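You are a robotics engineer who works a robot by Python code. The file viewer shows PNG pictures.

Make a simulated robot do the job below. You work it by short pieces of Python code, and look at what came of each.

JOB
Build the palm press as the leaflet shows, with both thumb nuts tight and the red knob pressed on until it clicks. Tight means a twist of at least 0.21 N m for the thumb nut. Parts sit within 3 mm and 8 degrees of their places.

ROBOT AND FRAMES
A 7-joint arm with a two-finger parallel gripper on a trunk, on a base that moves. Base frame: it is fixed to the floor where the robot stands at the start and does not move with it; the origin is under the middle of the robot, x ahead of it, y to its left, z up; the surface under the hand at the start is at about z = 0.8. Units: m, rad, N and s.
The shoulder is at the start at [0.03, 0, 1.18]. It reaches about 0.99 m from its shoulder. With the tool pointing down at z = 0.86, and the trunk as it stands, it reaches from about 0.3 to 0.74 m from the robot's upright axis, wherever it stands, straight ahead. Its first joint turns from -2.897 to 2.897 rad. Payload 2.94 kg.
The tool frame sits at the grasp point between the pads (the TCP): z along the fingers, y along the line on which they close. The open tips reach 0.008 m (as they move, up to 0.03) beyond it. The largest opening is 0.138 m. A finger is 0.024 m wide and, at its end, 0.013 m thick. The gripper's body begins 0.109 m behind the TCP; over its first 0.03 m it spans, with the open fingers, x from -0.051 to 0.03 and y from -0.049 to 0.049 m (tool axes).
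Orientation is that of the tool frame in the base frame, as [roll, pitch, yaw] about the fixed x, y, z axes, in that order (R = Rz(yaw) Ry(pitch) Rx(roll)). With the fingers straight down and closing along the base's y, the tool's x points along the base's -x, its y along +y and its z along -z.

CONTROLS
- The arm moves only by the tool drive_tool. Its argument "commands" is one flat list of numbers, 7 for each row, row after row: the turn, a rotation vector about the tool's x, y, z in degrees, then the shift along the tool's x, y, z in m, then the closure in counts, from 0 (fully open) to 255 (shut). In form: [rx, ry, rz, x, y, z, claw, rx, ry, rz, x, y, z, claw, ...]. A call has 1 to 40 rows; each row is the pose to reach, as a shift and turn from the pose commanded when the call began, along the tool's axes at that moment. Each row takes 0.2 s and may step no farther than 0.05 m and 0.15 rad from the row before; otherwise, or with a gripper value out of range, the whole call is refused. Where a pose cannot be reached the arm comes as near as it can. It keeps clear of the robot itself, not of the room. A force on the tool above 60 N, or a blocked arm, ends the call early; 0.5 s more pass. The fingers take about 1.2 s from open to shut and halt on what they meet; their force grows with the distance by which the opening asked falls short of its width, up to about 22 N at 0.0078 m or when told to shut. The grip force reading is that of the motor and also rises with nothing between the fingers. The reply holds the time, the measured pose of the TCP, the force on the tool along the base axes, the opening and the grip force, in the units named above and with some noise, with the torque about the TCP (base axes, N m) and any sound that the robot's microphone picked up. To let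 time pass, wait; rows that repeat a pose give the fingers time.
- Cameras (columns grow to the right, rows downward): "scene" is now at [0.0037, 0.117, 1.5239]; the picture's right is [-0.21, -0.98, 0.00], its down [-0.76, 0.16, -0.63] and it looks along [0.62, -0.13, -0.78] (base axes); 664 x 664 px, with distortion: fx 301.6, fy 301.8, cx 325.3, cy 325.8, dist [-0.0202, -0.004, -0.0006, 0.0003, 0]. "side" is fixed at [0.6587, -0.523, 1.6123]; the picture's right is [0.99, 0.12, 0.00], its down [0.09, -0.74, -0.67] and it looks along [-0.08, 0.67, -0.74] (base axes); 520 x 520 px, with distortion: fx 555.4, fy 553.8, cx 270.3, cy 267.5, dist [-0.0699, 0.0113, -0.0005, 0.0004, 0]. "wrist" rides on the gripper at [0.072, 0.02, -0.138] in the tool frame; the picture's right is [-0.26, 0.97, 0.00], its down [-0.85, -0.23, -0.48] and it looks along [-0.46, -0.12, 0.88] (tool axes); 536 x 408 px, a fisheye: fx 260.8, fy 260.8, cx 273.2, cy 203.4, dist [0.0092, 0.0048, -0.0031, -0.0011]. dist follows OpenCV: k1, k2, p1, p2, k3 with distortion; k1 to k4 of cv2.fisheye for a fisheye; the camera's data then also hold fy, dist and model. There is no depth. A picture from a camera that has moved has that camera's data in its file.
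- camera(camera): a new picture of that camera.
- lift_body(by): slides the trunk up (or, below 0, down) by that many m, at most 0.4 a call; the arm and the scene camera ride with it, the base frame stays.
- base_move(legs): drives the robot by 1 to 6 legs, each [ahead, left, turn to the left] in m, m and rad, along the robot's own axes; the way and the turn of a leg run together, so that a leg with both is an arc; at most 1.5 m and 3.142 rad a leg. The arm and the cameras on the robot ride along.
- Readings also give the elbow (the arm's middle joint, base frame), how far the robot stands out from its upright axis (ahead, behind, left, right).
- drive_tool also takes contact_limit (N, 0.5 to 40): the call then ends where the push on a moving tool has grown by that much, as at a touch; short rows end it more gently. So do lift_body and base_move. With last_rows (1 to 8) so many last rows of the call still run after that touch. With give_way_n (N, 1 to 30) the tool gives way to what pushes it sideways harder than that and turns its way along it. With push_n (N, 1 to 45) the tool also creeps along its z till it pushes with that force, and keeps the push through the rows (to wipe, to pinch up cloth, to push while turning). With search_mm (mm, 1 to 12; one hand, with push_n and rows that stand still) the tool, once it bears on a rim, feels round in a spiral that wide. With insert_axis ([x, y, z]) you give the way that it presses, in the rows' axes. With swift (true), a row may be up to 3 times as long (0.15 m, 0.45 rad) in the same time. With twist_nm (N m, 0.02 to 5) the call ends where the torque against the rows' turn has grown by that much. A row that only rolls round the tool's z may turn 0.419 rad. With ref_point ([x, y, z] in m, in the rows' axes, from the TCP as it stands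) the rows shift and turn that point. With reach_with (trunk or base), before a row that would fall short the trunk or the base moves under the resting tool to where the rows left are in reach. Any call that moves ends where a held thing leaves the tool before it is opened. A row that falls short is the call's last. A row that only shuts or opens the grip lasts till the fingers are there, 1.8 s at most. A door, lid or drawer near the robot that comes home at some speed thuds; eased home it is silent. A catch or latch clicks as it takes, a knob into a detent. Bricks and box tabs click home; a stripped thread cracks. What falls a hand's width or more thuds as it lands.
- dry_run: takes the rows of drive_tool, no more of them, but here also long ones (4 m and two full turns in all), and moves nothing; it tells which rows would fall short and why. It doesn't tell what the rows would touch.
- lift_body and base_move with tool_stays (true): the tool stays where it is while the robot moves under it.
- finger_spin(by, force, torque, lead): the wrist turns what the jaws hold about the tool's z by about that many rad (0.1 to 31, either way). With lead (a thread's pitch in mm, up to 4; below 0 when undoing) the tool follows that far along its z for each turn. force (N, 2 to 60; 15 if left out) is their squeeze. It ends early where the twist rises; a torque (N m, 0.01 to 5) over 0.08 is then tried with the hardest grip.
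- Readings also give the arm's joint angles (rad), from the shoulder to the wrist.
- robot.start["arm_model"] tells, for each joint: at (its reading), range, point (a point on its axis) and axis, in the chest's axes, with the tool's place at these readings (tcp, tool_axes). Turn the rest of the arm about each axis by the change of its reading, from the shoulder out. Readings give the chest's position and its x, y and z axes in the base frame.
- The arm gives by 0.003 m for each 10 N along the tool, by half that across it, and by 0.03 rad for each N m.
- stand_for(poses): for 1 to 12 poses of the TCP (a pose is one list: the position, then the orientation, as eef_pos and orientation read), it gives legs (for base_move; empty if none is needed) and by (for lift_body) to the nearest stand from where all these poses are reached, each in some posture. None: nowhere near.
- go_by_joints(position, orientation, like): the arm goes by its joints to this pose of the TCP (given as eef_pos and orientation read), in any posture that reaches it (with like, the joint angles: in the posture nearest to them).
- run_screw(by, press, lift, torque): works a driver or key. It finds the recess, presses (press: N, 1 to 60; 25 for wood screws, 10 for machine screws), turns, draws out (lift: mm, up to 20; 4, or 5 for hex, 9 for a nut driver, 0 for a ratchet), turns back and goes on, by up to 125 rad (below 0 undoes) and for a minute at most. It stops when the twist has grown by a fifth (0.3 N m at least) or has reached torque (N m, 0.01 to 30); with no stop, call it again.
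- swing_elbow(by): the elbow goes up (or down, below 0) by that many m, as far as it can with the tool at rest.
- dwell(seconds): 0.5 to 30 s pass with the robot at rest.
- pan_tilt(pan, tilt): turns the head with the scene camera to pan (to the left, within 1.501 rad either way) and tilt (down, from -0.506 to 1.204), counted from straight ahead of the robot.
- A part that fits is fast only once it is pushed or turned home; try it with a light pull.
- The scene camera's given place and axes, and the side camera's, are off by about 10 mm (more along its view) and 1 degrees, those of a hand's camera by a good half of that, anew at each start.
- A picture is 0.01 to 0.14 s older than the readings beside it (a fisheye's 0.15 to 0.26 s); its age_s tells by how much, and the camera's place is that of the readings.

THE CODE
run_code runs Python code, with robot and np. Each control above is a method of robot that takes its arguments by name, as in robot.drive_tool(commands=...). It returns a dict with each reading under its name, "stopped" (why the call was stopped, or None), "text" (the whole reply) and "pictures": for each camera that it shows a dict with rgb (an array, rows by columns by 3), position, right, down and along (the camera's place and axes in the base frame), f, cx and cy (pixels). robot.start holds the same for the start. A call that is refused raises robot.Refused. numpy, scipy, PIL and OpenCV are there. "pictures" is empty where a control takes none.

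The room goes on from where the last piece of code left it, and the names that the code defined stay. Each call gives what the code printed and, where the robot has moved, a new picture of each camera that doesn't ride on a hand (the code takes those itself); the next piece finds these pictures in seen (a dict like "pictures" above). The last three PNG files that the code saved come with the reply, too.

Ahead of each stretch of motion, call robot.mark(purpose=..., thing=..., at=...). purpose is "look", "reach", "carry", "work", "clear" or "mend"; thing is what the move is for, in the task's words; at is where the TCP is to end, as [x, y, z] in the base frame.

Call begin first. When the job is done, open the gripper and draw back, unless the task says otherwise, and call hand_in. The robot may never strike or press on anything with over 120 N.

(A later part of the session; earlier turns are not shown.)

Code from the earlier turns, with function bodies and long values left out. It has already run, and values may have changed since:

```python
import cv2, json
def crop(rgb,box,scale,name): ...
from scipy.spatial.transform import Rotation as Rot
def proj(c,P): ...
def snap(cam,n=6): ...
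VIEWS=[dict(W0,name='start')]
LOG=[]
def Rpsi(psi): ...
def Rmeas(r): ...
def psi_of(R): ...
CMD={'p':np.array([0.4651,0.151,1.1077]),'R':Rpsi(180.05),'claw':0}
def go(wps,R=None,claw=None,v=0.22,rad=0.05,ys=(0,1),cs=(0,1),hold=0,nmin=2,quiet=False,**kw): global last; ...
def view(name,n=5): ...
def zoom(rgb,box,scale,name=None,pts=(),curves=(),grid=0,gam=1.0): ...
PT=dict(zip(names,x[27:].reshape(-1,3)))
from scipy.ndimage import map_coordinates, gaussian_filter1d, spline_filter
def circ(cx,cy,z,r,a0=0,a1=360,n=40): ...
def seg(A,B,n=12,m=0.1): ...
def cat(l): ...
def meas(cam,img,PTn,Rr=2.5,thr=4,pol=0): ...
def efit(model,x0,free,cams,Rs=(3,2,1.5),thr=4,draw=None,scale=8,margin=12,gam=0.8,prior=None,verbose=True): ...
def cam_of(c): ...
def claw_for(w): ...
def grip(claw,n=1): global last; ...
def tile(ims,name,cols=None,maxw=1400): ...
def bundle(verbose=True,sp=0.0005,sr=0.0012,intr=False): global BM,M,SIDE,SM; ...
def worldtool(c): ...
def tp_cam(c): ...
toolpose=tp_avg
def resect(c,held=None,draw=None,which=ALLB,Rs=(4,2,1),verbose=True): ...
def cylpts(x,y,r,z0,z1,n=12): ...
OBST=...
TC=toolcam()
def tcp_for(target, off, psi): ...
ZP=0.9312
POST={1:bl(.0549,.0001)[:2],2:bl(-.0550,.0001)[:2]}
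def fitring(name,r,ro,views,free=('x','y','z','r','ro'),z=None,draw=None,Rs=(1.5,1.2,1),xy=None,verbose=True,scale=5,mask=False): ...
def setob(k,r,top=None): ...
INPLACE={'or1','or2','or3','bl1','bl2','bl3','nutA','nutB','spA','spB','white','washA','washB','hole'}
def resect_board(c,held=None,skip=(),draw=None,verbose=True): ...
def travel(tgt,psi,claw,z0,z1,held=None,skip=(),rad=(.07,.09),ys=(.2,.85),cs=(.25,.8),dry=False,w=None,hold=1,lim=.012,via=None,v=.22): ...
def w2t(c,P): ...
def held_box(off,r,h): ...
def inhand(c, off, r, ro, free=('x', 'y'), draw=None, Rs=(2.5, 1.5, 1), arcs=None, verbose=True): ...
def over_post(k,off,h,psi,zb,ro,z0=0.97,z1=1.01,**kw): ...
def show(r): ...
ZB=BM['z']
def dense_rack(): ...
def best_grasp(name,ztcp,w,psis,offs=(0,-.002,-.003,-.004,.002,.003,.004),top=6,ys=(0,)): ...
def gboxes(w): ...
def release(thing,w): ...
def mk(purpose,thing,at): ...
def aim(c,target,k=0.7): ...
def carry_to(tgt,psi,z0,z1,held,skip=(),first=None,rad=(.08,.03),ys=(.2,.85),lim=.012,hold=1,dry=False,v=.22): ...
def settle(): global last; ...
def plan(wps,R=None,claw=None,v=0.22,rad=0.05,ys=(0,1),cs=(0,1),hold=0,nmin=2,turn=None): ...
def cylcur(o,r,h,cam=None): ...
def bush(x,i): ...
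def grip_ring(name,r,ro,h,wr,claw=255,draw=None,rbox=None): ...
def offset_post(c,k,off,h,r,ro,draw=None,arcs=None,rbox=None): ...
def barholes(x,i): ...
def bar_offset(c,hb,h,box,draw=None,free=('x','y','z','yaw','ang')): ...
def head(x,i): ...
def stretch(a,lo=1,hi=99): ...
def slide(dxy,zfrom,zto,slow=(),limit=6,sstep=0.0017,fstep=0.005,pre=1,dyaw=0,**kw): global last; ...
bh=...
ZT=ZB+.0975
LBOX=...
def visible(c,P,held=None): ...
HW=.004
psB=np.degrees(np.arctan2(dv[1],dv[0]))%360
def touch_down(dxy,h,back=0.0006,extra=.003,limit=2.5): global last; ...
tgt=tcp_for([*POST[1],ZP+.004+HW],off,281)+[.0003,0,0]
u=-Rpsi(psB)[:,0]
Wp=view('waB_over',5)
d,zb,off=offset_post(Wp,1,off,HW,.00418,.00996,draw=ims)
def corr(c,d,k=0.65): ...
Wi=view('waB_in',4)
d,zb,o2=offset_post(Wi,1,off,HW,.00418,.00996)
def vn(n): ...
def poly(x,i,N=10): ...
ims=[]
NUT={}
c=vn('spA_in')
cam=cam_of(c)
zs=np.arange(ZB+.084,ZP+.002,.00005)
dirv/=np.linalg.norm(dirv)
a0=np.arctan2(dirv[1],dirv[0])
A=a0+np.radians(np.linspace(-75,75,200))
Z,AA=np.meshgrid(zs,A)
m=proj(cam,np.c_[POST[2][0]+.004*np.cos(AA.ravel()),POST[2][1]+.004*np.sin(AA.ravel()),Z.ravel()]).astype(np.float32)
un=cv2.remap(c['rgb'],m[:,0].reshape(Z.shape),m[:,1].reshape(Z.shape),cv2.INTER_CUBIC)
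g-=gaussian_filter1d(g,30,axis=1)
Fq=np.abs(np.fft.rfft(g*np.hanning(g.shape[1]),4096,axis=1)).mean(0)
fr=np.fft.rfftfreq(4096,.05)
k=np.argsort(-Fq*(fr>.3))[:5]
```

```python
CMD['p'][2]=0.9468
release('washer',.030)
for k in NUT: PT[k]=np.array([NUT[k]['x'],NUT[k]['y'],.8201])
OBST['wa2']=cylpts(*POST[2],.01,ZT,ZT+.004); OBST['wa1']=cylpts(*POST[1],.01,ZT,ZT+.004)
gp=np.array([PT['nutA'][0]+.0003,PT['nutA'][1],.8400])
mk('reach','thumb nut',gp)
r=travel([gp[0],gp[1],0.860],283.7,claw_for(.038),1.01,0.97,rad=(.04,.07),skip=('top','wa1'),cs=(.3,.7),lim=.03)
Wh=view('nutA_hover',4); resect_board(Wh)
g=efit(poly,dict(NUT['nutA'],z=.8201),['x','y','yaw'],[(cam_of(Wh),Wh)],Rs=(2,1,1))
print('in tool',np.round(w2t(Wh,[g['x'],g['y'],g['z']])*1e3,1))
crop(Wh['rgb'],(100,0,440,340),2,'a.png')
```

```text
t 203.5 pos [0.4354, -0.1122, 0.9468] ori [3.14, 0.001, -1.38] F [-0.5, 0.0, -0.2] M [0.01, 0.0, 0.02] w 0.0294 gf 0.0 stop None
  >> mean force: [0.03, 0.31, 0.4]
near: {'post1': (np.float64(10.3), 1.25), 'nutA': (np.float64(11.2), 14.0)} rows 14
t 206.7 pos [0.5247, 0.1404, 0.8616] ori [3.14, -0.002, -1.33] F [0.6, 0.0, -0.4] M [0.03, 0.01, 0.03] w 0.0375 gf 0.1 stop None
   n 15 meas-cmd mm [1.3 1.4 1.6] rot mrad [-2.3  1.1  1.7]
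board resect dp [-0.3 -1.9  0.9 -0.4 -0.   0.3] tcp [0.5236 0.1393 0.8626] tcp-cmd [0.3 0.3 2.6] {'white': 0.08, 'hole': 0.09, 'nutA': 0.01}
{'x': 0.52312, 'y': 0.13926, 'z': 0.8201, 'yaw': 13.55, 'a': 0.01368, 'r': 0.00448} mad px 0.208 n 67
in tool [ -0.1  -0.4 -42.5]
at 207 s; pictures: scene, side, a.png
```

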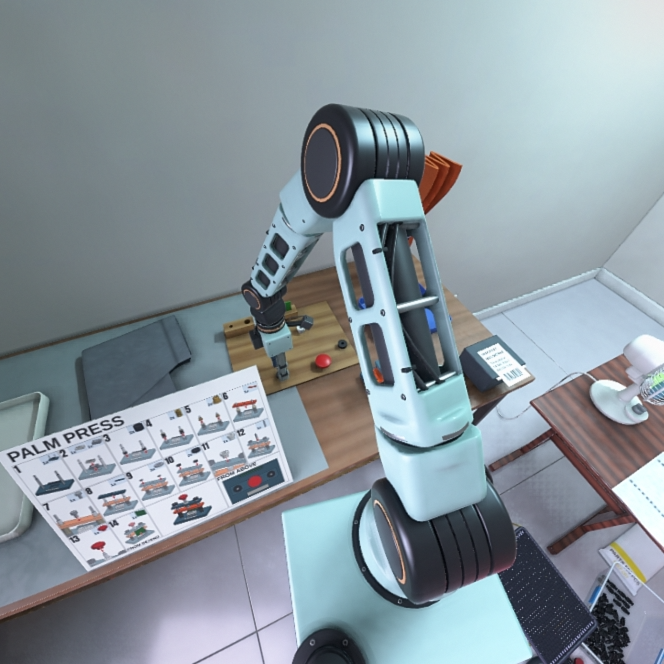

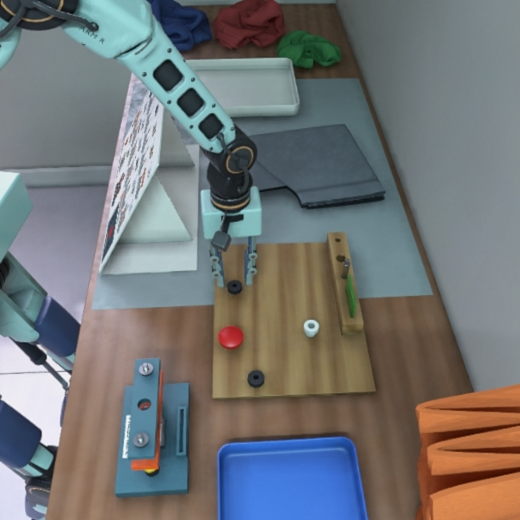

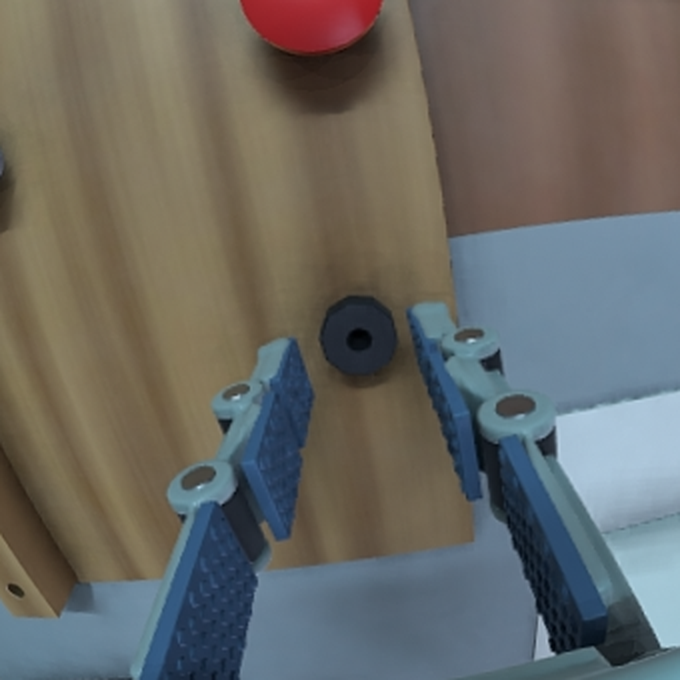

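```python
HN=.014
r=go([aim(Wh,[g['x'],g['y'],.8400],0.55)],v=0.06)
ims=[]
off=grip_ring('nutA',.00448,None,HN,(.024,.031),draw=ims,rbox=.0145)
hp=efit(poly,dict(x=off[0],y=0,z=off[2],yaw=18,a=.01368,r=.00448),['x','y','yaw'],[(TC,VIEWS[-1])],Rs=(1.5,1,1))
mk('carry','thumb nut',[*POST[2],ZP+.031])
tgt=tcp_for([*POST[2],ZP+.004+HN],off,281)+[.0003,0,0]
r=carry_to(tgt,281,0.97,1.02,held_box(off,.0145,HN),skip=('post2',),hold=1,rad=(.08,.035),lim=.03)
Wp=view('nutA_over',5); d,zb,off=offset_post(Wp,2,off,HN,.00448,None,draw=ims,rbox=.0145)
cam=cam_of(Wp)
tile(ims+[zoom(Wp['rgb'],(250,140,308,205),8,curves=[proj(cam,circ(*POST[2],z,r_,0,358)[0]) for z,r_ in((ZT+.004,.01),)],gam=.7)],'a.png')
```

```text
t 207.7 pos [0.523, 0.1373, 0.839] ori [3.14, -0.002, -1.33] F [0.2, -0.2, -0.3] M [-0.01, -0.01, -0.02] w 0.0375 gf 0.0 stop None
   n 3 meas-cmd mm [ 0.  -1.8  0.4] rot mrad [-2.3  1.1  1.7]
t 208.2 pos [0.5231, 0.1372, 0.8389] ori [3.14, -0.002, -1.33] F [0.6, 0.0, 0.8] M [0.0, -0.02, 0.0] w 0.0286 gf 22.1 stop None
  >> mean force: [0.1, -0.02, 0.26]
board resect dp [ 0.6  0.6  0.5 -0.  -0.1  0.1] tcp [0.5233 0.1386 0.839 ] tcp-cmd [ 0.3 -0.5  0.4] {'white': 0.01}
expected in hand [ -0.45  -0.11 -18.92]
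{'x': -0.00051, 'y': -0.00012, 'z': -0.01892, 'r': 0.00448, 'ro': 0.0} mad px 0.166 n 36
{'x': -0.00067, 'y': 1e-05, 'z': -0.01892, 'yaw': 22.03, 'a': 0.01368, 'r': 0.00448} mad px 0.193 n 61
near: {'top': (np.float64(19.5), 16.0), 'wa2': (np.float64(15.5), 16.0)} rows 16
t 211.9 pos [0.4587, -0.2254, 0.968] ori [3.139, 0.001, -1.377] F [0.3, 0.6, 0.1] M [-0.02, -0.01, -0.02] w 0.0286 gf 21.6 stop None
resect dp [ 0.14  0.6  -0.75  0.    0.   -2.24] tcp [ 0.458  -0.2244  0.9668] local mm [-54.23  -0.45 148.61] psi 281.04 tcp-cmd [-0.1  1.3 -1.3]
{'x': -0.00046, 'y': -0.00016, 'z': -0.01892, 'r': 0.00448, 'ro': 0.0} mad px 0.206 n 36
bottom z 0.9339 local z mm 115.7 needs xy mm [-0.09 -1.28]
at 212 s; pictures: scene, side, a.png
```

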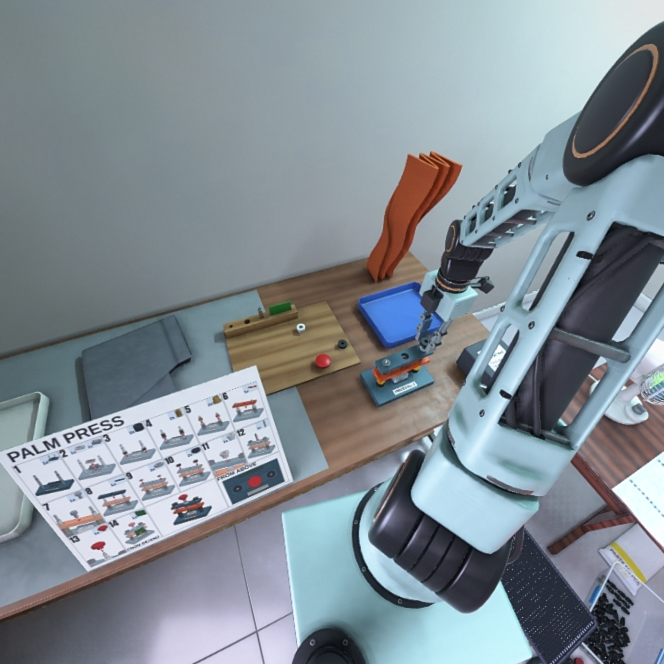

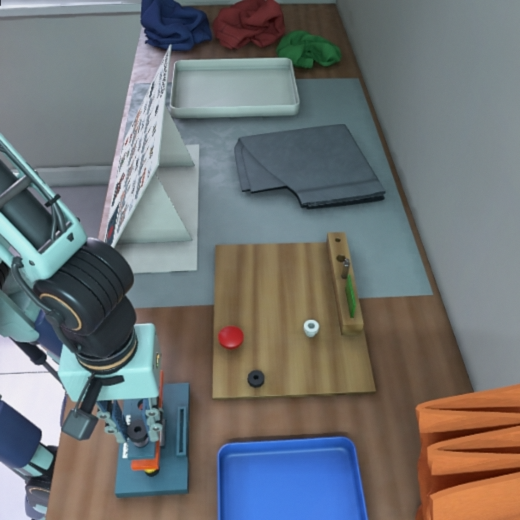

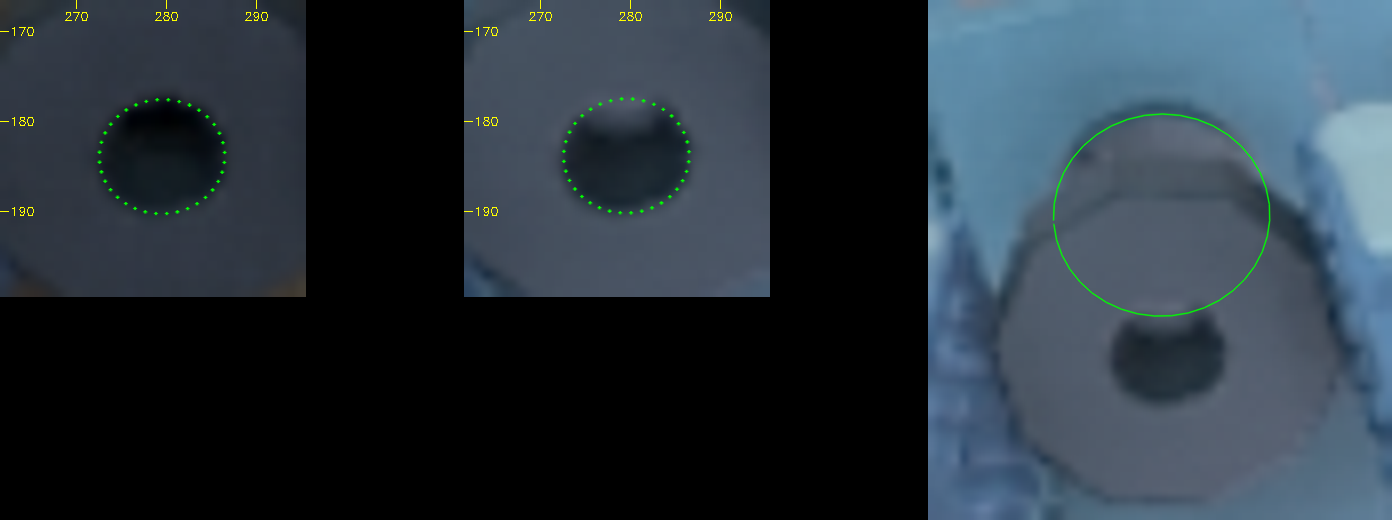

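```python
r=slide(corr(Wp,d,.55),zb+.0005,ZT+.003,slow=((ZB+.12,ZB),),pre=1,limit=3.5,sstep=.001)
Wi=view('nutA_on',4); d,zb,o2=offset_post(Wi,2,off,HN,.00448,None,rbox=.0145)
zoom(Wi['rgb'],(250,140,308,205),8,'a.png',gam=.7)
```

```text
correction mm [ 0.01 -0.6 ]
t 214.1 pos [0.4577, -0.227, 0.9626] ori [3.139, 0.003, -1.377] F [0.1, 0.2, -0.2] M [0.01, -0.01, 0.01] w 0.0286 gf 22.2 stop stopped in row 9: the force on the tool changed by as much as was asked
   went down mm 5.4 of 15.7 rows 17
resect dp [ 0.45  0.51 -0.8   0.    0.   -1.15] tcp [ 0.4578 -0.2258  0.9613] local mm [-55.5   -0.02 143.15] psi 281.03 tcp-cmd [-0.3  0.6 -1.3]
{'x': -0.0005, 'y': -0.00015, 'z': -0.01892, 'r': 0.00448, 'ro': 0.0} mad px 0.191 n 36
bottom z 0.9284 local z mm 110.2 needs xy mm [ 0.09 -0.04]
at 214 s; pictures: scene, side, a.png
```

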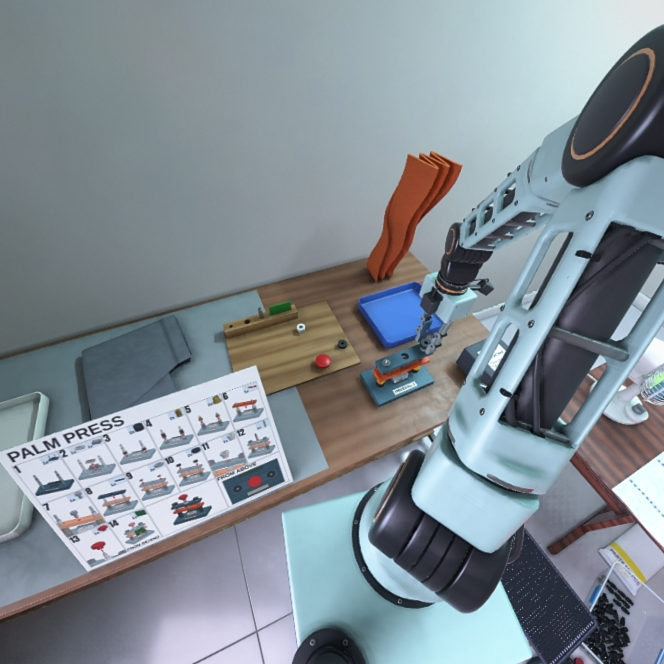

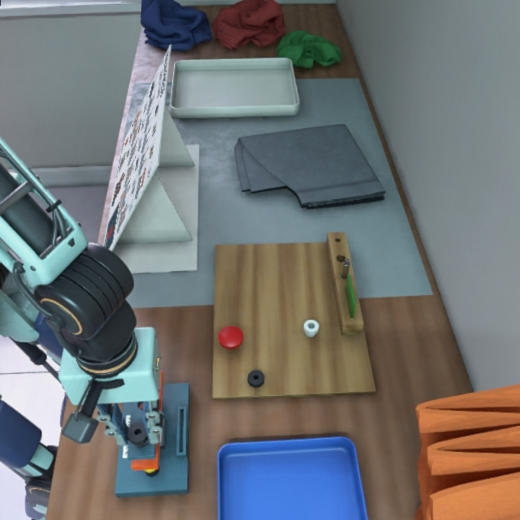

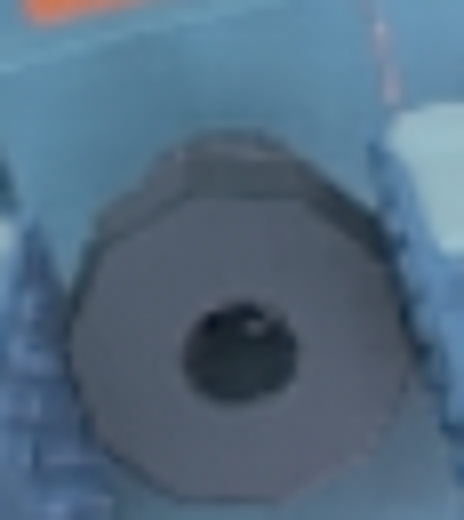

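```python
mk('work','thumb nut',[*POST[2],0.9526])
def sync(r):
    CMD['p']=np.array(r['eef_pos']); CMD['R']=Rpsi(psi_of(Rmeas(r))); CMD['claw']=claw_for(r['grip_width'])
r=robot.finger_spin(by=12.6,force=15,lead=1.25); last=r; show(r); print(r['joint angles']); sync(r)
def nut_height(name,k,draw=None,z0=None):
    c=view(name,5); resect(c,((-.016,-.016,.015),(.016,.016,.035))); cams=[(cam_of(c),c)]
    best=None
    for z in np.arange(ZT+.016,ZT+.030,.001) if z0 is None else [z0]:
        x=dict(x=POST[k][0],y=POST[k][1],z=z,r=.00448); e,n,w=meas(*cams[0],circ(x['x'],x['y'],z,.00448),.8); 
        if best is None or w.sum()>best[0]: best=(w.sum(),x)
    x=efit(lambda x,i:circ(x['x'],x['y'],x['z'],x['r']),best[1],['z'],cams,Rs=(1.5,1),draw=draw,scale=7,margin=28,verbose=False,thr=3,gam=.7)
    print('nut top local mm',round((x['z']-ZB)*1e3,1),'bottom',round((x['z']-ZB-HN)*1e3,1),'tcp over nut top',round((worldtool(c)[0][2]-x['z'])*1e3,1),'axis off mm',np.round((POST[k]-worldtool(c)[0][:2])*1e3,2)); return c,x
ims=[]; c,x=nut_height('nutA_2',2,ims); tile(ims+[zoom(c['rgb'],(130,40,430,320),2)],'a.png')
```

```text
t 250.5 pos [0.4576, -0.2258, 0.9606] ori [-3.131, -0.006, 1.722] F [0.4, 0.1, 0.0] M [0.03, 0.02, -0.01] w 0.043 gf 0.1 stop None
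  >> mean force: [-0.12, -0.12, -0.03] | fingers rolled: 12.601 | strokes: 5
[0.218, 0.497, -0.394, 2.012, 0.284, 0.696, 0.627]
resect dp [ 1.27  0.55 -1.04  0.    0.    0.01] tcp [ 0.4584 -0.2254  0.9591] local mm [-55.27  -0.69 140.93] psi 98.66 tcp-cmd [ 0.8  0.4 -1.5]
nut top local mm 119.1 bottom 105.1 tcp over nut top 21.8 axis off mm [-0.83  0.11]
at 251 s; pictures: scene, side, a.png
```

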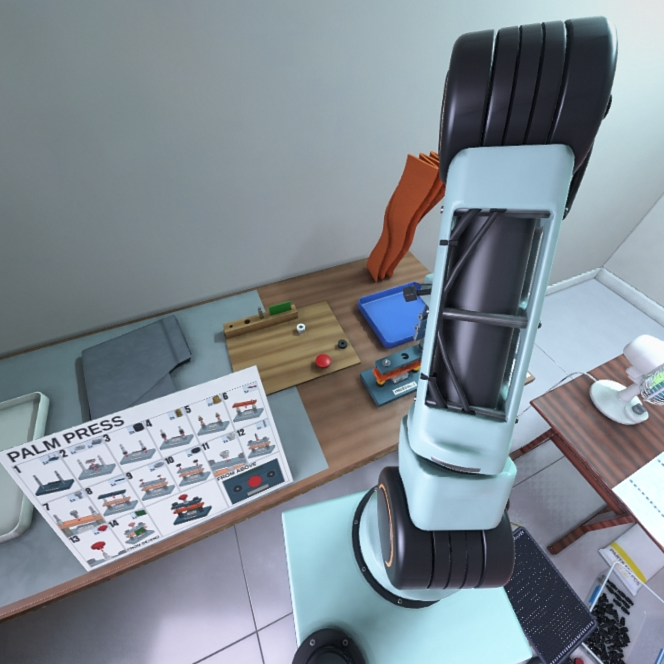

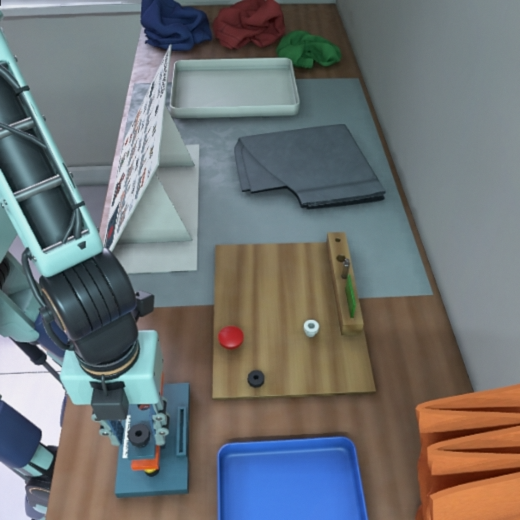

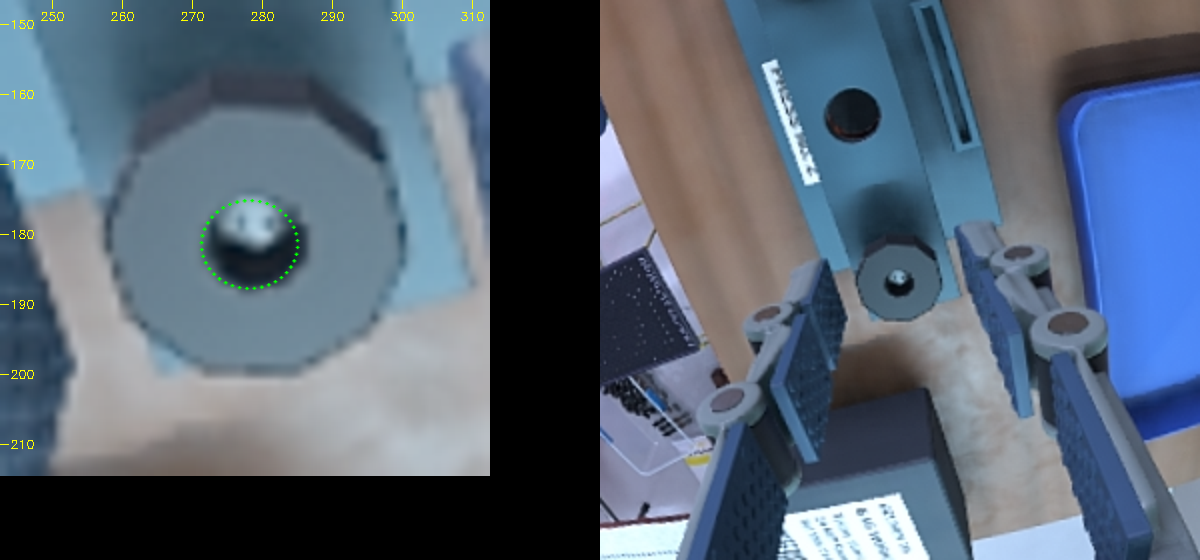

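```python
def poly12(x,i): return poly(x,i,N=int(x['N']))
ims=[]; cams=[(cam_of(c),c)]
for N in (10,11,12):
    best=None
    for y0 in np.arange(0,360/N,360/N/4):
        q=efit(poly12,dict(x=POST[2][0],y=POST[2][1],z=ZB+.1195,yaw=y0,a=.0137,r=.00448,N=N),['x','y','yaw','a'],cams,Rs=(1.5,1,1),verbose=False)
        m=meas(*cams[0],poly12(q,0),1.2); sc=np.mean(np.minimum(np.abs(((proj(cams[0][0],poly12(q,0)[0])-m[0])*m[1]).sum(1)),.6))
        if best is None or sc<best[0]: best=(sc,q)
    print(N,round(best[0],3),{k:round(float(v),5) for k,v in best[1].items()})
pt=efit(lambda x,i:circ(x['x'],x['y'],x['z'],x['r'],279-70,279+70,n=14),dict(x=POST[2][0],y=POST[2][1],z=ZP,r=.00293),['x','y'],cams,Rs=(1.5,1),draw=ims,scale=10,margin=12)
hh=efit(lambda x,i:circ(x['x'],x['y'],x['z'],x['r']),dict(x=POST[2][0],y=POST[2][1],z=ZB+.1195,r=.00448),['x','y'],cams,Rs=(1.5,1),draw=ims,scale=10,margin=12)
Ds=snap('side',4)
sh=efit(lambda x,i:circ(x['x'],x['y'],x['z'],x['r']),dict(x=POST[2][0],y=POST[2][1],z=ZB+.120,r=.00448),['z'],[(SIDE,Ds)],Rs=(1.5,1),draw=ims,scale=10,margin=12); print(sh['z']-ZB)
tile(ims,'a.png')
```

```text
10 0.275 {'x': 0.45818, 'y': -0.22549, 'z': 0.9377, 'yaw': 8.65604, 'a': 0.01361, 'r': 0.00448, 'N': 10.0}
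11 0.301 {'x': 0.45805, 'y': -0.22532, 'z': 0.9377, 'yaw': 1.23118, 'a': 0.01377, 'r': 0.00448, 'N': 11.0}
12 0.314 {'x': 0.45809, 'y': -0.22546, 'z': 0.9377, 'yaw': 2.2314, 'a': 0.01377, 'r': 0.00448, 'N': 12.0}
{'x': 0.45809, 'y': -0.22502, 'z': 0.9312, 'r': 0.00293} mad px 0.125 n 14
{'x': 0.45808, 'y': -0.22528, 'z': 0.9377, 'r': 0.00448} mad px 0.278 n 38
{'x': 0.45757, 'y': -0.22529, 'z': 0.93839, 'r': 0.00448} mad px 0.203 n 40
0.12019373297994185
at 251 s; pictures: a.png
```

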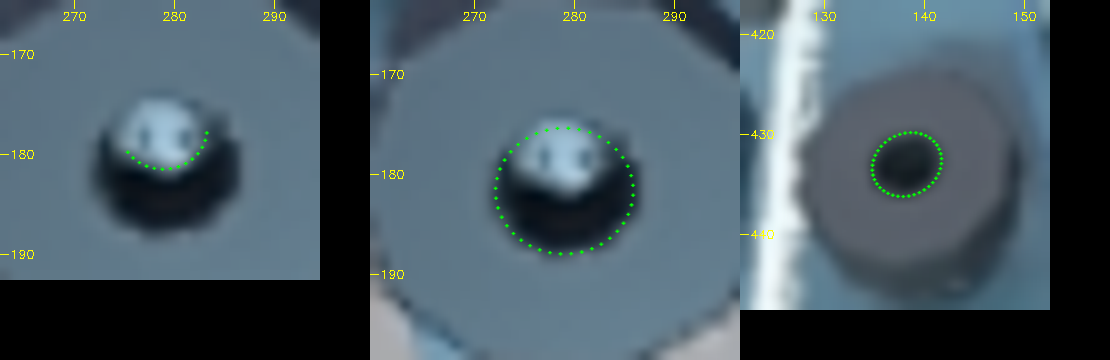

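```python
r=robot.finger_spin(by=25,force=15,lead=2.0,torque=0.3); last=r; show(r); print(r['joint angles']); sync(r)
ims=[]; c,x=nut_height('nutA_t',2,ims)
Ds=snap('side',4)
sh=efit(lambda x,i:circ(x['x'],x['y'],x['z'],x['r']),dict(x=POST[2][0],y=POST[2][1],z=ZB+.116,r=.00448),['z'],[(SIDE,Ds)],Rs=(1.5,1),draw=ims,scale=10,margin=12); print(sh['z']-ZB)
tile(ims+[zoom(c['rgb'],(130,40,430,320),2)],'a.png')
```

```text
t 320.5 pos [0.4579, -0.226, 0.9561] ori [-3.129, -0.009, 1.779] F [0.2, 0.3, -0.6] M [0.02, -0.01, 0.02] w 0.0445 gf 0.0 stop the twist at the wrist rose to the torque asked for
  >> mean force: [0.04, -0.1, 0.15] | fingers rolled: 18.396 | strokes: 9 | stopped: the twist at the wrist rose to the torque asked for
[0.241, 0.503, -0.367, 2.011, 0.271, 0.689, 0.583]
resect dp [ 1.21  0.07 -1.45  0.    0.   -0.7 ] tcp [ 0.4585 -0.2254  0.9548] local mm [-55.29  -0.78 136.59] psi 101.87 tcp-cmd [ 0.6  0.6 -1.3]
nut top local mm 115.9 bottom 101.9 tcp over nut top 20.7 axis off mm [-0.92  0.11]
{'x': 0.45757, 'y': -0.22529, 'z': 0.93434, 'r': 0.00448} mad px 0.236 n 33
0.1161392353398728
at 321 s; pictures: scene, side, a.png
```

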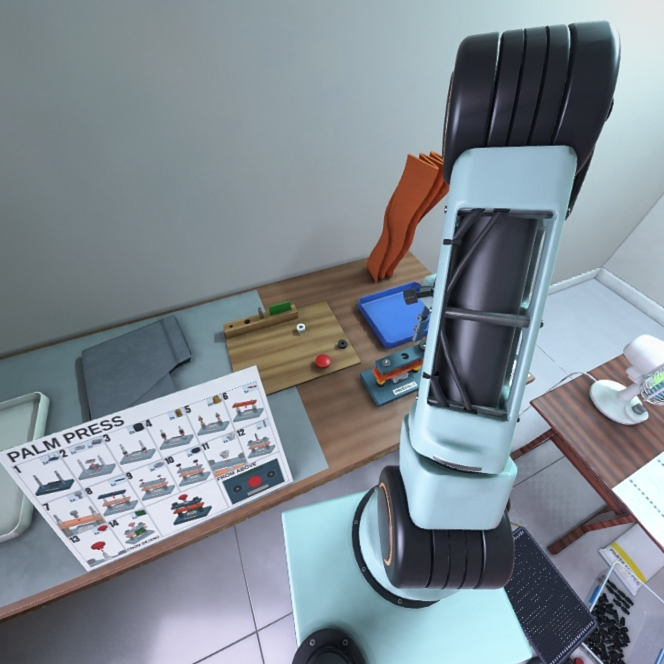

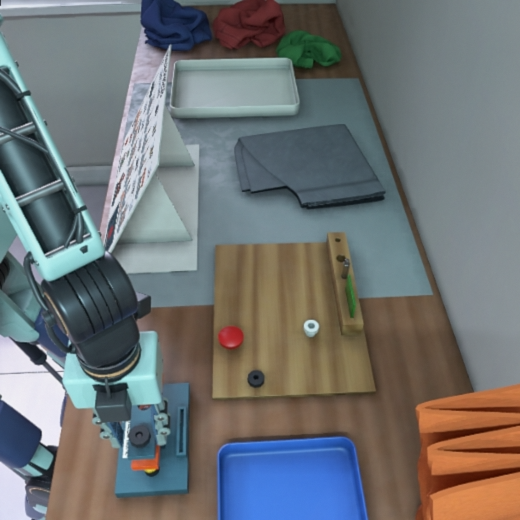

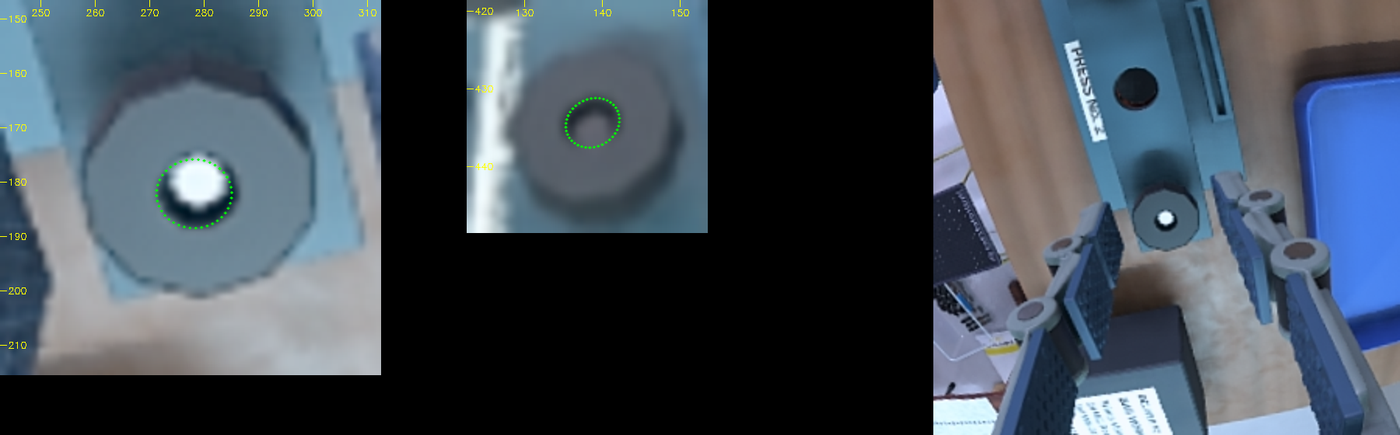

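```python
for l in LOG[-4:]: print(np.round(Rot.from_euler('xyz',l['orientation']).as_matrix()[:,2]*1e3,1))
print(np.round(tp_cam(c)[1][:,2]*1e3,1))
def sync(r,c=None):
    if c is None: CMD['p']=np.array(r['eef_pos']); CMD['R']=Rmeas(r)
    else: CMD['p'],CMD['R']=worldtool(c)
    CMD['claw']=claw_for(r['grip_width'])
sync(last,c); CMD['p']=CMD['p']+[0,0,-.0003]
OBST['wa2']=cylpts(*POST[2],.0145,ZT,ZT+.0185)
LBOX[2]=((-.071,-.016,0),(-.039,.016,.118))
gp=np.array([PT['nutB'][0]+.0003,PT['nutB'][1],.8400])
mk('reach','thumb nut',gp)
psN=199.9+72
r=travel([gp[0],gp[1],0.860],psN,claw_for(.038),1.02,0.97,rad=(.04,.07),skip=('top','wa2'),cs=(.3,.7),lim=.03,ys=(.08,.9))
Wh=view('nutB_hover',4); resect_board(Wh)
g=efit(poly,dict(NUT['nutB'],z=.8201),['x','y','yaw'],[(cam_of(Wh),Wh)],Rs=(2,1,1))
print('in tool',np.round(w2t(Wh,[g['x'],g['y'],g['z']])*1e3,1),last['joint angles'])
crop(Wh['rgb'],(100,0,440,340),2,'a.png')
```

```text
[   -2.7     0.5 -1000. ]
[   -3.1     2.4 -1000. ]
[ -11.4    4.3 -999.9]
[ -14.2    6.2 -999.9]
[ -16.6    4.2 -999.9]
near: {'post2': (np.float64(17.7), 0.0), 'nutB': (np.float64(11.2), 30.0)} rows 30
t 326.9 pos [0.5889, -0.0526, 0.8613] ori [3.14, -0.001, -1.534] F [0.0, 0.4, 0.2] M [0.01, 0.04, -0.03] w 0.0386 gf 0.1 stop None
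   n 31 meas-cmd mm [-0.3  0.1  1.3] rot mrad [-1.1  1.6  3.6]
board resect dp [-0.1 -0.3 -0.1 -0.   0.  -0. ] tcp [ 0.588  -0.0529  0.861 ] tcp-cmd [-1.2 -0.2  1. ] {'nutB': 0.0}
{'x': 0.58907, 'y': -0.05254, 'z': 0.8201, 'yaw': 37.51, 'a': 0.01366, 'r': 0.00457} mad px 0.213 n 69
in tool [ -0.4   1.1 -40.9] [0.314, 0.817, 0.276, 1.766, -0.36, 0.609, -1.433]
at 327 s; pictures: scene, side, a.png
```

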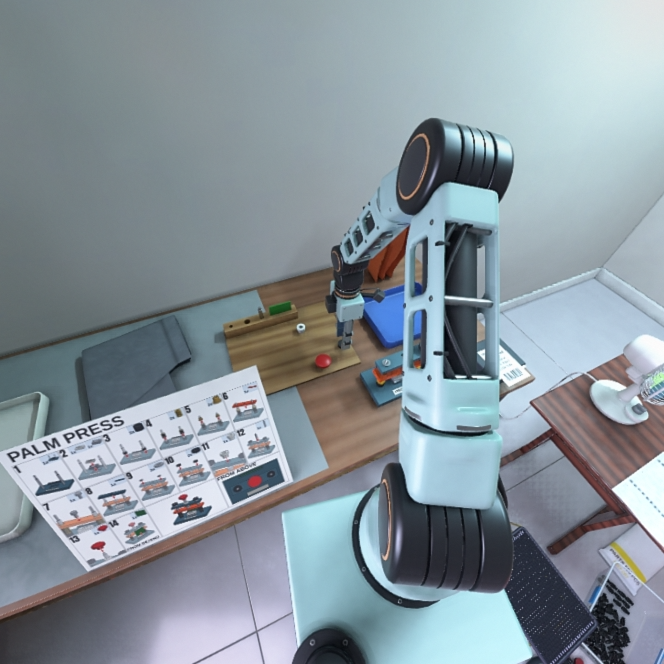

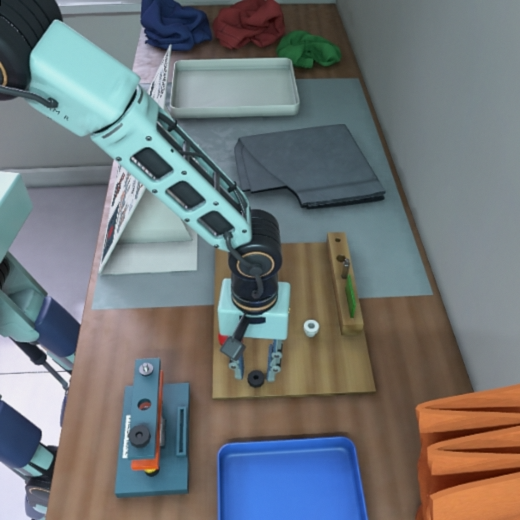

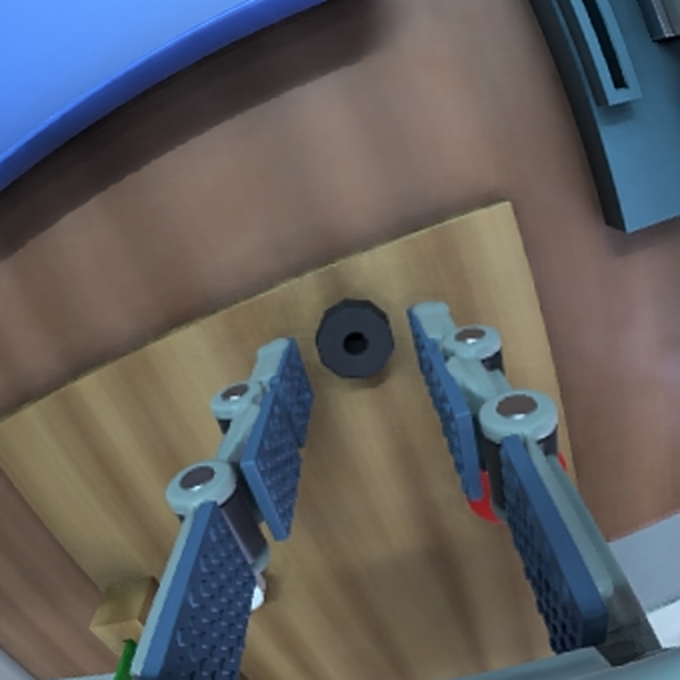

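```python
r=go([aim(Wh,[g['x'],g['y']+.0002,.8400],0.55)],v=0.06)
ims=[]
r=grip(255); Wg=view('nutB_grip',4); assert .024<r['grip_width']<.031
INPLACE.discard('nutB'); OBST.pop('nutB')
zz=.8201-(toolpose(Wg)[0][2]*.6+(CMD['p'][2]+.0005)*.4)
o3=inhand(Wg,[0,0,zz],.00448,None); off=inhand(Wg,[0,0,zz],.00448,None,draw=ims)
hp=efit(poly,dict(x=off[0],y=0,z=off[2],yaw=20,a=.01368,r=.00448),['x','y','z','yaw'],[(TC,Wg)],Rs=(1.5,1,1))
mk('carry','thumb nut',[*POST[1],ZP+.031])
tgt=tcp_for([*POST[1],ZP+.004+HN],off,281)+[.0003,0,0]
r=carry_to(tgt,281,0.98,1.015,held_box(off,.0145,HN),skip=('post1',),hold=1,rad=(.06,.035),lim=.03)
Wp=view('nutB_over',5); d,zb,off=offset_post(Wp,1,off,HN,.00448,None,draw=ims,rbox=.0145)
cam=cam_of(Wp)
tile(ims+[zoom(Wp['rgb'],(250,140,308,205),8,curves=[proj(cam,circ(*POST[1],z,r_,0,358)[0]) for z,r_ in((ZT+.004,.01),)],gam=.7)],'a.png')
```

```text
t 327.9 pos [0.5894, -0.0514, 0.8417] ori [3.14, -0.003, -1.534] F [0.1, 0.3, 0.2] M [-0.02, 0.0, 0.0] w 0.0386 gf 0.1 stop None
   n 3 meas-cmd mm [-0.3  0.8  2.2] rot mrad [-3.1  1.5  3.6]
t 328.7 pos [0.5894, -0.0515, 0.8417] ori [3.14, -0.003, -1.534] F [-0.5, 0.2, -0.1] M [0.02, -0.02, 0.0] w 0.0267 gf 22.1 stop None
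  >> mean force: [0.25, -0.02, -0.03]
{'x': 0.00016, 'y': -0.00027, 'z': -0.02064, 'r': 0.00448, 'ro': 0.0} mad px 0.152 n 36
{'x': 0.00016, 'y': -0.00027, 'z': -0.02064, 'r': 0.00448, 'ro': 0.0} mad px 0.152 n 36
{'x': -0.00083, 'y': -4e-05, 'z': -0.02261, 'yaw': 18.67, 'a': 0.01368, 'r': 0.00448} mad px 0.194 n 61
near: {'top': (np.float64(19.5), 12.0), 'wa1': (np.float64(15.5), 12.0)} rows 12
t 331.4 pos [0.4373, -0.1189, 0.9719] ori [-3.139, 0.001, -1.378] F [-0.2, -0.9, -0.4] M [0.04, 0.02, 0.03] w 0.0267 gf 21.9 stop None
resect dp [-0.05  1.    1.12  0.    0.   -1.75] tcp [ 0.4361 -0.1184  0.9728] local mm [ 54.07   0.69 154.62] psi 280.93 tcp-cmd [-1.  -1.1  3. ]
{'x': 5e-05, 'y': -0.00021, 'z': -0.02064, 'r': 0.00448, 'ro': 0.0} mad px 0.222 n 33
bottom z 0.9382 local z mm 120.0 needs xy mm [0.54 0.95]
at 331 s; pictures: scene, side, a.png
```

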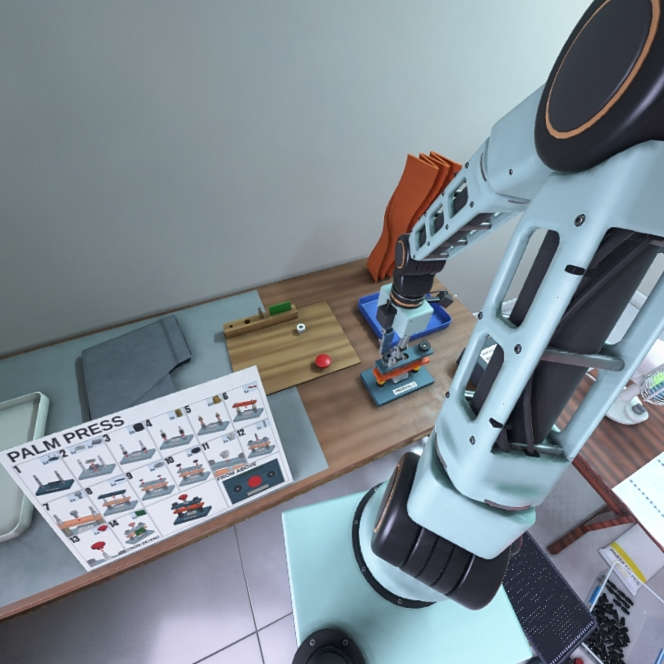

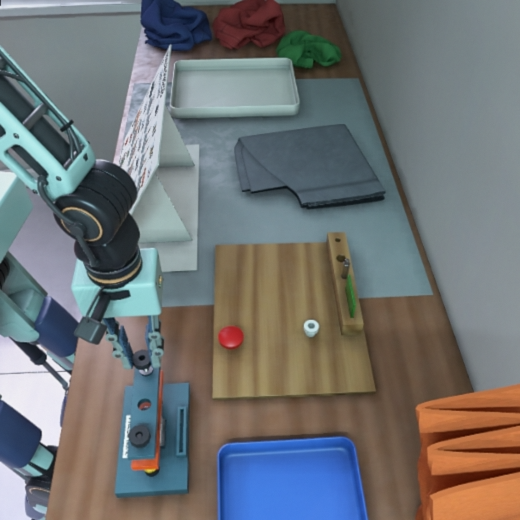

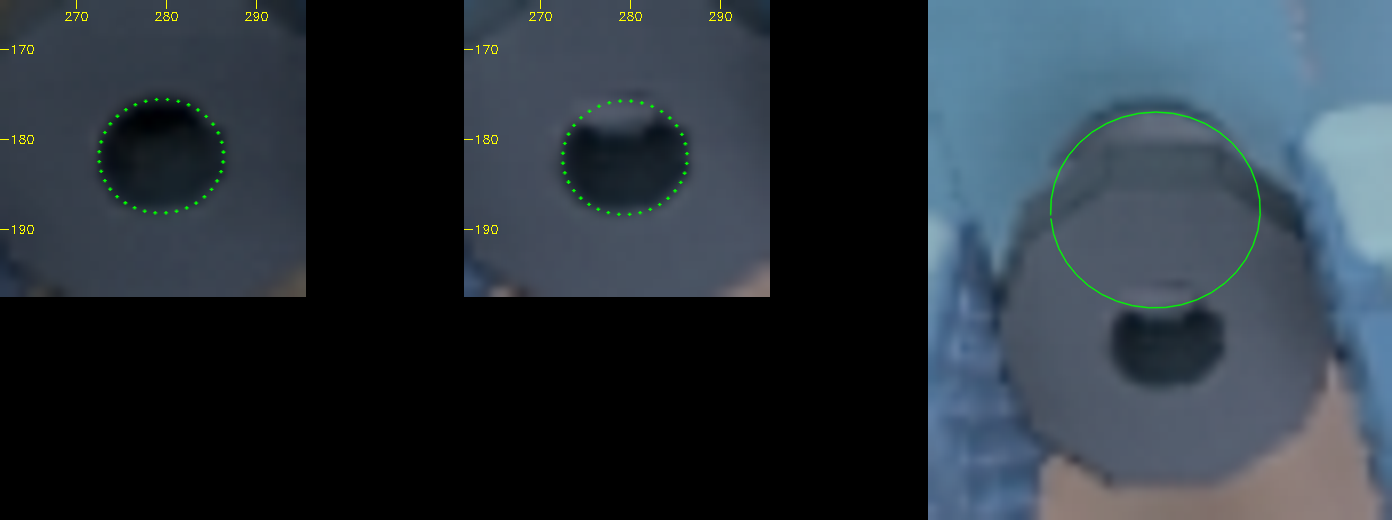

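```python
off=np.array([-.00035,0,-.0216])
r=slide(np.array([.00035,.0002]),zb-.002,ZT+.006,slow=((ZB+.115,ZB),),pre=0,limit=3.5,sstep=.001,fstep=.002)
Wi=view('nutB_on',4); d,zb,o2=offset_post(Wi,1,off,HN,.00448,None,rbox=.0145)
zoom(Wi['rgb'],(250,140,308,205),8,'a.png',gam=.7)
```

```text
t 334.0 pos [0.4379, -0.1166, 0.9605] ori [-3.139, 0.001, -1.38] F [0.1, 0.2, -0.7] M [-0.02, 0.0, 0.02] w 0.0267 gf 22.7 stop stopped in row 11: the force on the tool changed by as much as was asked
   went down mm 11.4 of 14.5 rows 14
resect dp [-0.39 -1.05  0.58  0.    0.   -1.05] tcp [ 0.4365 -0.1173  0.9608] local mm [ 55.03   0.09 142.57] psi 280.83 tcp-cmd [-0.9 -0.3  0.3]
{'x': -0.00024, 'y': -0.00013, 'z': -0.0216, 'r': 0.00448, 'ro': 0.0} mad px 0.213 n 36
bottom z 0.9252 local z mm 107.0 needs xy mm [ 0.09 -0.39]
at 334 s; pictures: scene, side, a.png
```

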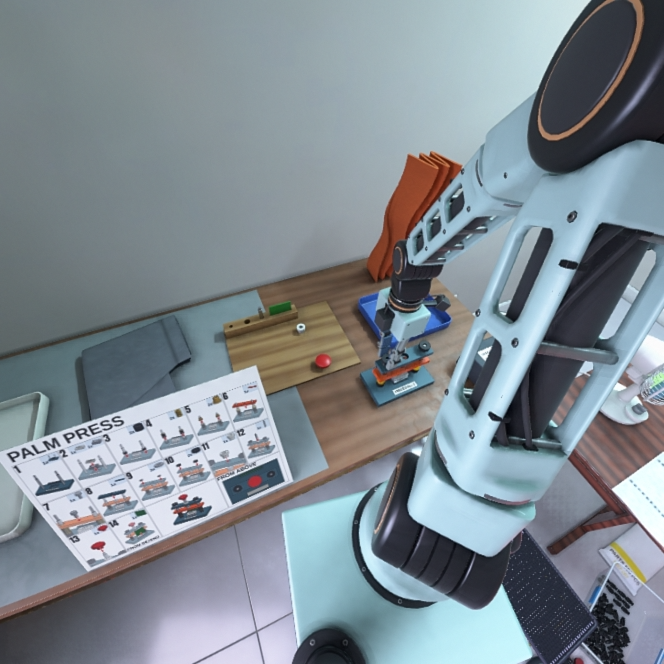

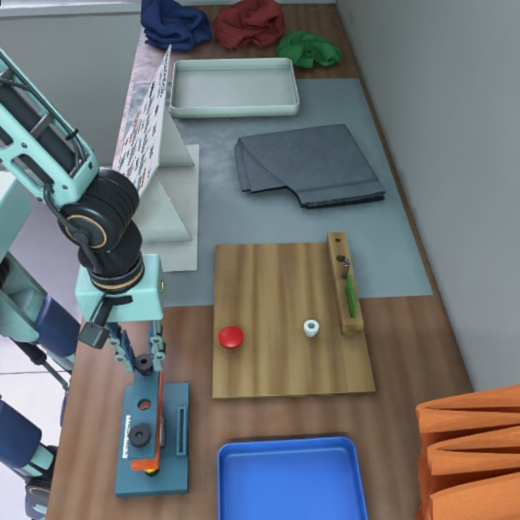

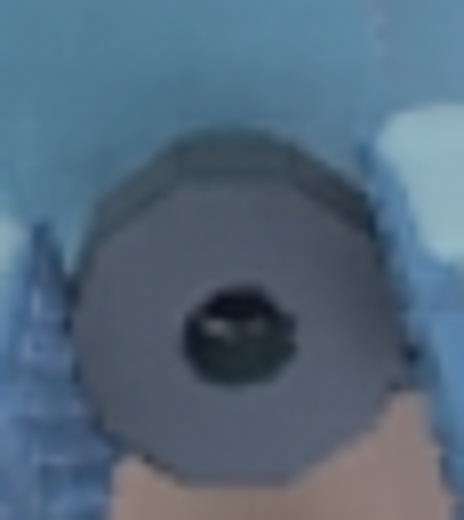

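```python
mk('work','thumb nut',[*POST[1],0.9555])
r=robot.finger_spin(by=31,force=15,lead=1.25,torque=0.3); last=r; show(r); print(r['joint angles']); sync(r)
ims=[]; c,x=nut_height('nutB_t',1,ims)
Ds=snap('side',4)
sh=efit(lambda x,i:circ(x['x'],x['y'],x['z'],x['r']),dict(x=POST[1][0],y=POST[1][1],z=ZB+.116,r=.00448),['z'],[(SIDE,Ds)],Rs=(1.5,1),draw=ims,scale=10,margin=12); print(sh['z']-ZB)
tile(ims+[zoom(c['rgb'],(130,40,430,320),2)],'a.png')
```

```text
t 401.0 pos [0.4372, -0.1177, 0.9546] ori [-3.128, 0.002, -0.523] F [0.5, -0.2, 0.0] M [0.0, -0.01, -0.02] w 0.0413 gf 0.0 stop None
  >> mean force: [0.03, -0.15, 0.08] | fingers rolled: 24.26 | strokes: 8
[-0.44, 0.511, -0.895, 2.246, 0.681, 0.675, 2.712]
resect dp [ 0.45 -1.76  0.33  0.    0.    2.58] tcp [ 0.4367 -0.1188  0.9543] local mm [ 53.54   0.23 136.07] psi 330.19 tcp-cmd [-0.5 -1.1 -0.3]
nut top local mm 116.0 bottom 102.0 tcp over nut top 20.1 axis off mm [-0.13  1.36]
{'x': 0.43656, 'y': -0.11742, 'z': 0.93432, 'r': 0.00448} mad px 0.088 n 38
0.11612231756937197
at 401 s; pictures: scene, side, a.png
```

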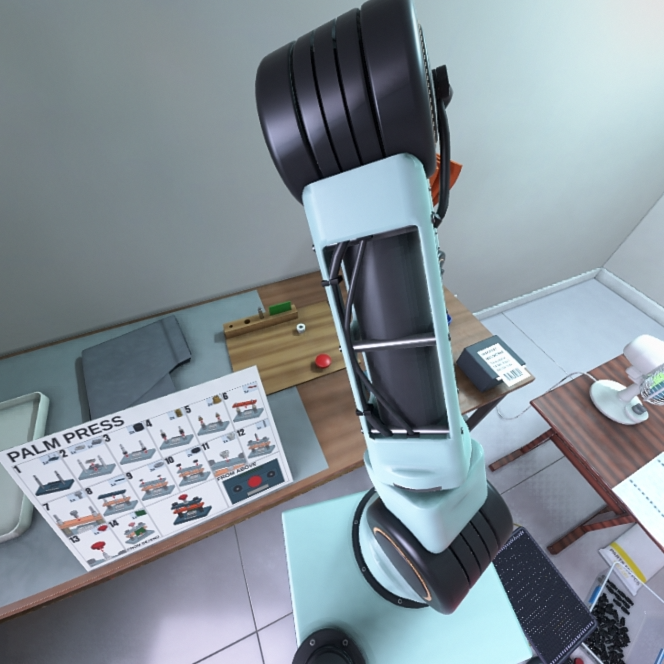

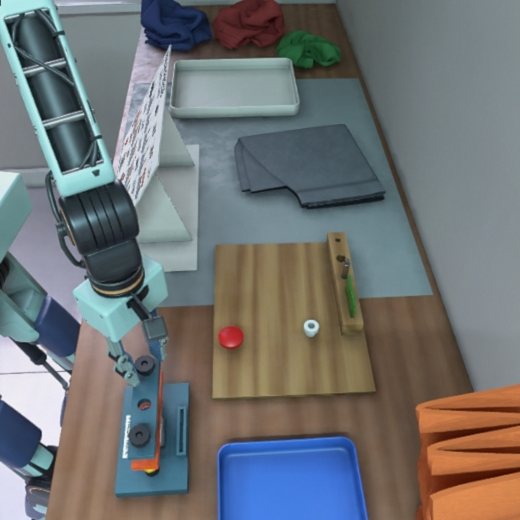

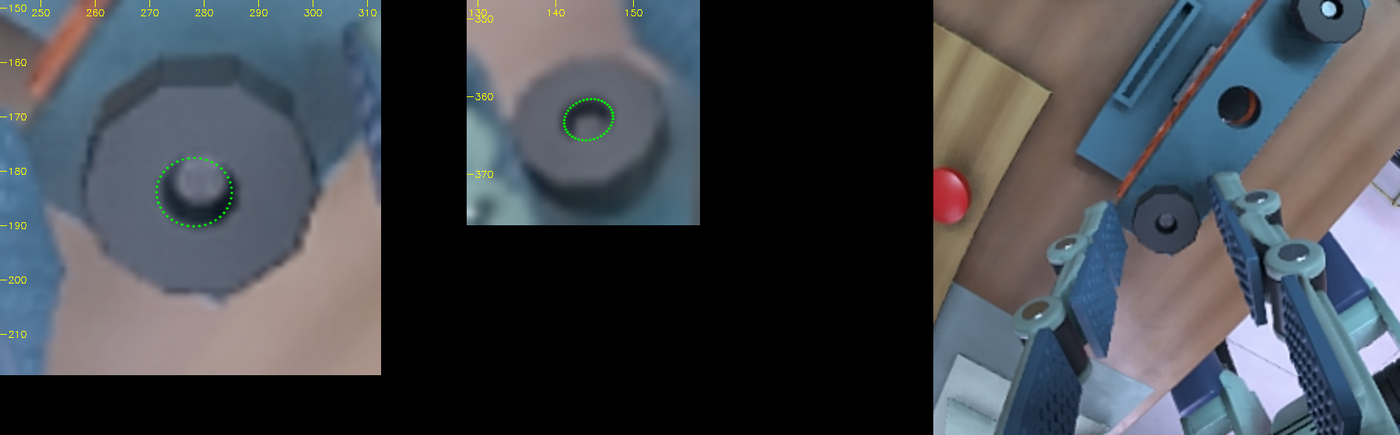

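```python
r=robot.finger_spin(by=10,force=15,lead=1.25,torque=0.3); last=r; show(r); print(r['joint angles']); sync(r)
ims=[]; c,x=nut_height('nutB_t2',1,ims)
Ds=snap('side',4)
sh=efit(lambda x,i:circ(x['x'],x['y'],x['z'],x['r']),dict(x=POST[1][0],y=POST[1][1],z=ZB+.116,r=.00448),['z'],[(SIDE,Ds)],Rs=(1.5,1),draw=ims,scale=10,margin=12); print(sh['z']-ZB)
tile(ims+[zoom(c['rgb'],(130,40,430,320),2)],'a.png')
```

```text
t 439.4 pos [0.4369, -0.1181, 0.9543] ori [3.14, -0.013, 1.5] F [0.4, -0.3, 0.6] M [0.02, -0.01, 0.01] w 0.0407 gf 0.0 stop the twist at the wrist rose to the torque asked for
  >> mean force: [-0.27, 0.1, -0.13] | fingers rolled: 3.56 | strokes: 5 | stopped: the twist at the wrist rose to the torque asked for
[-0.042, 0.379, -0.426, 2.243, 0.309, 0.574, 1.023]
resect dp [ 0.23 -1.22 -0.67  0.    0.   -5.42] tcp [ 0.4366 -0.119   0.9531] local mm [ 53.34   0.32 134.94] psi 85.62 tcp-cmd [-0.3 -0.9 -1.2]
nut top local mm 117.3 bottom 103.3 tcp over nut top 17.6 axis off mm [-0.08  1.57]
{'x': 0.43656, 'y': -0.11742, 'z': 0.93461, 'r': 0.00448} mad px 0.207 n 40
0.11641503500869721
at 439 s; pictures: scene, side, a.png
```

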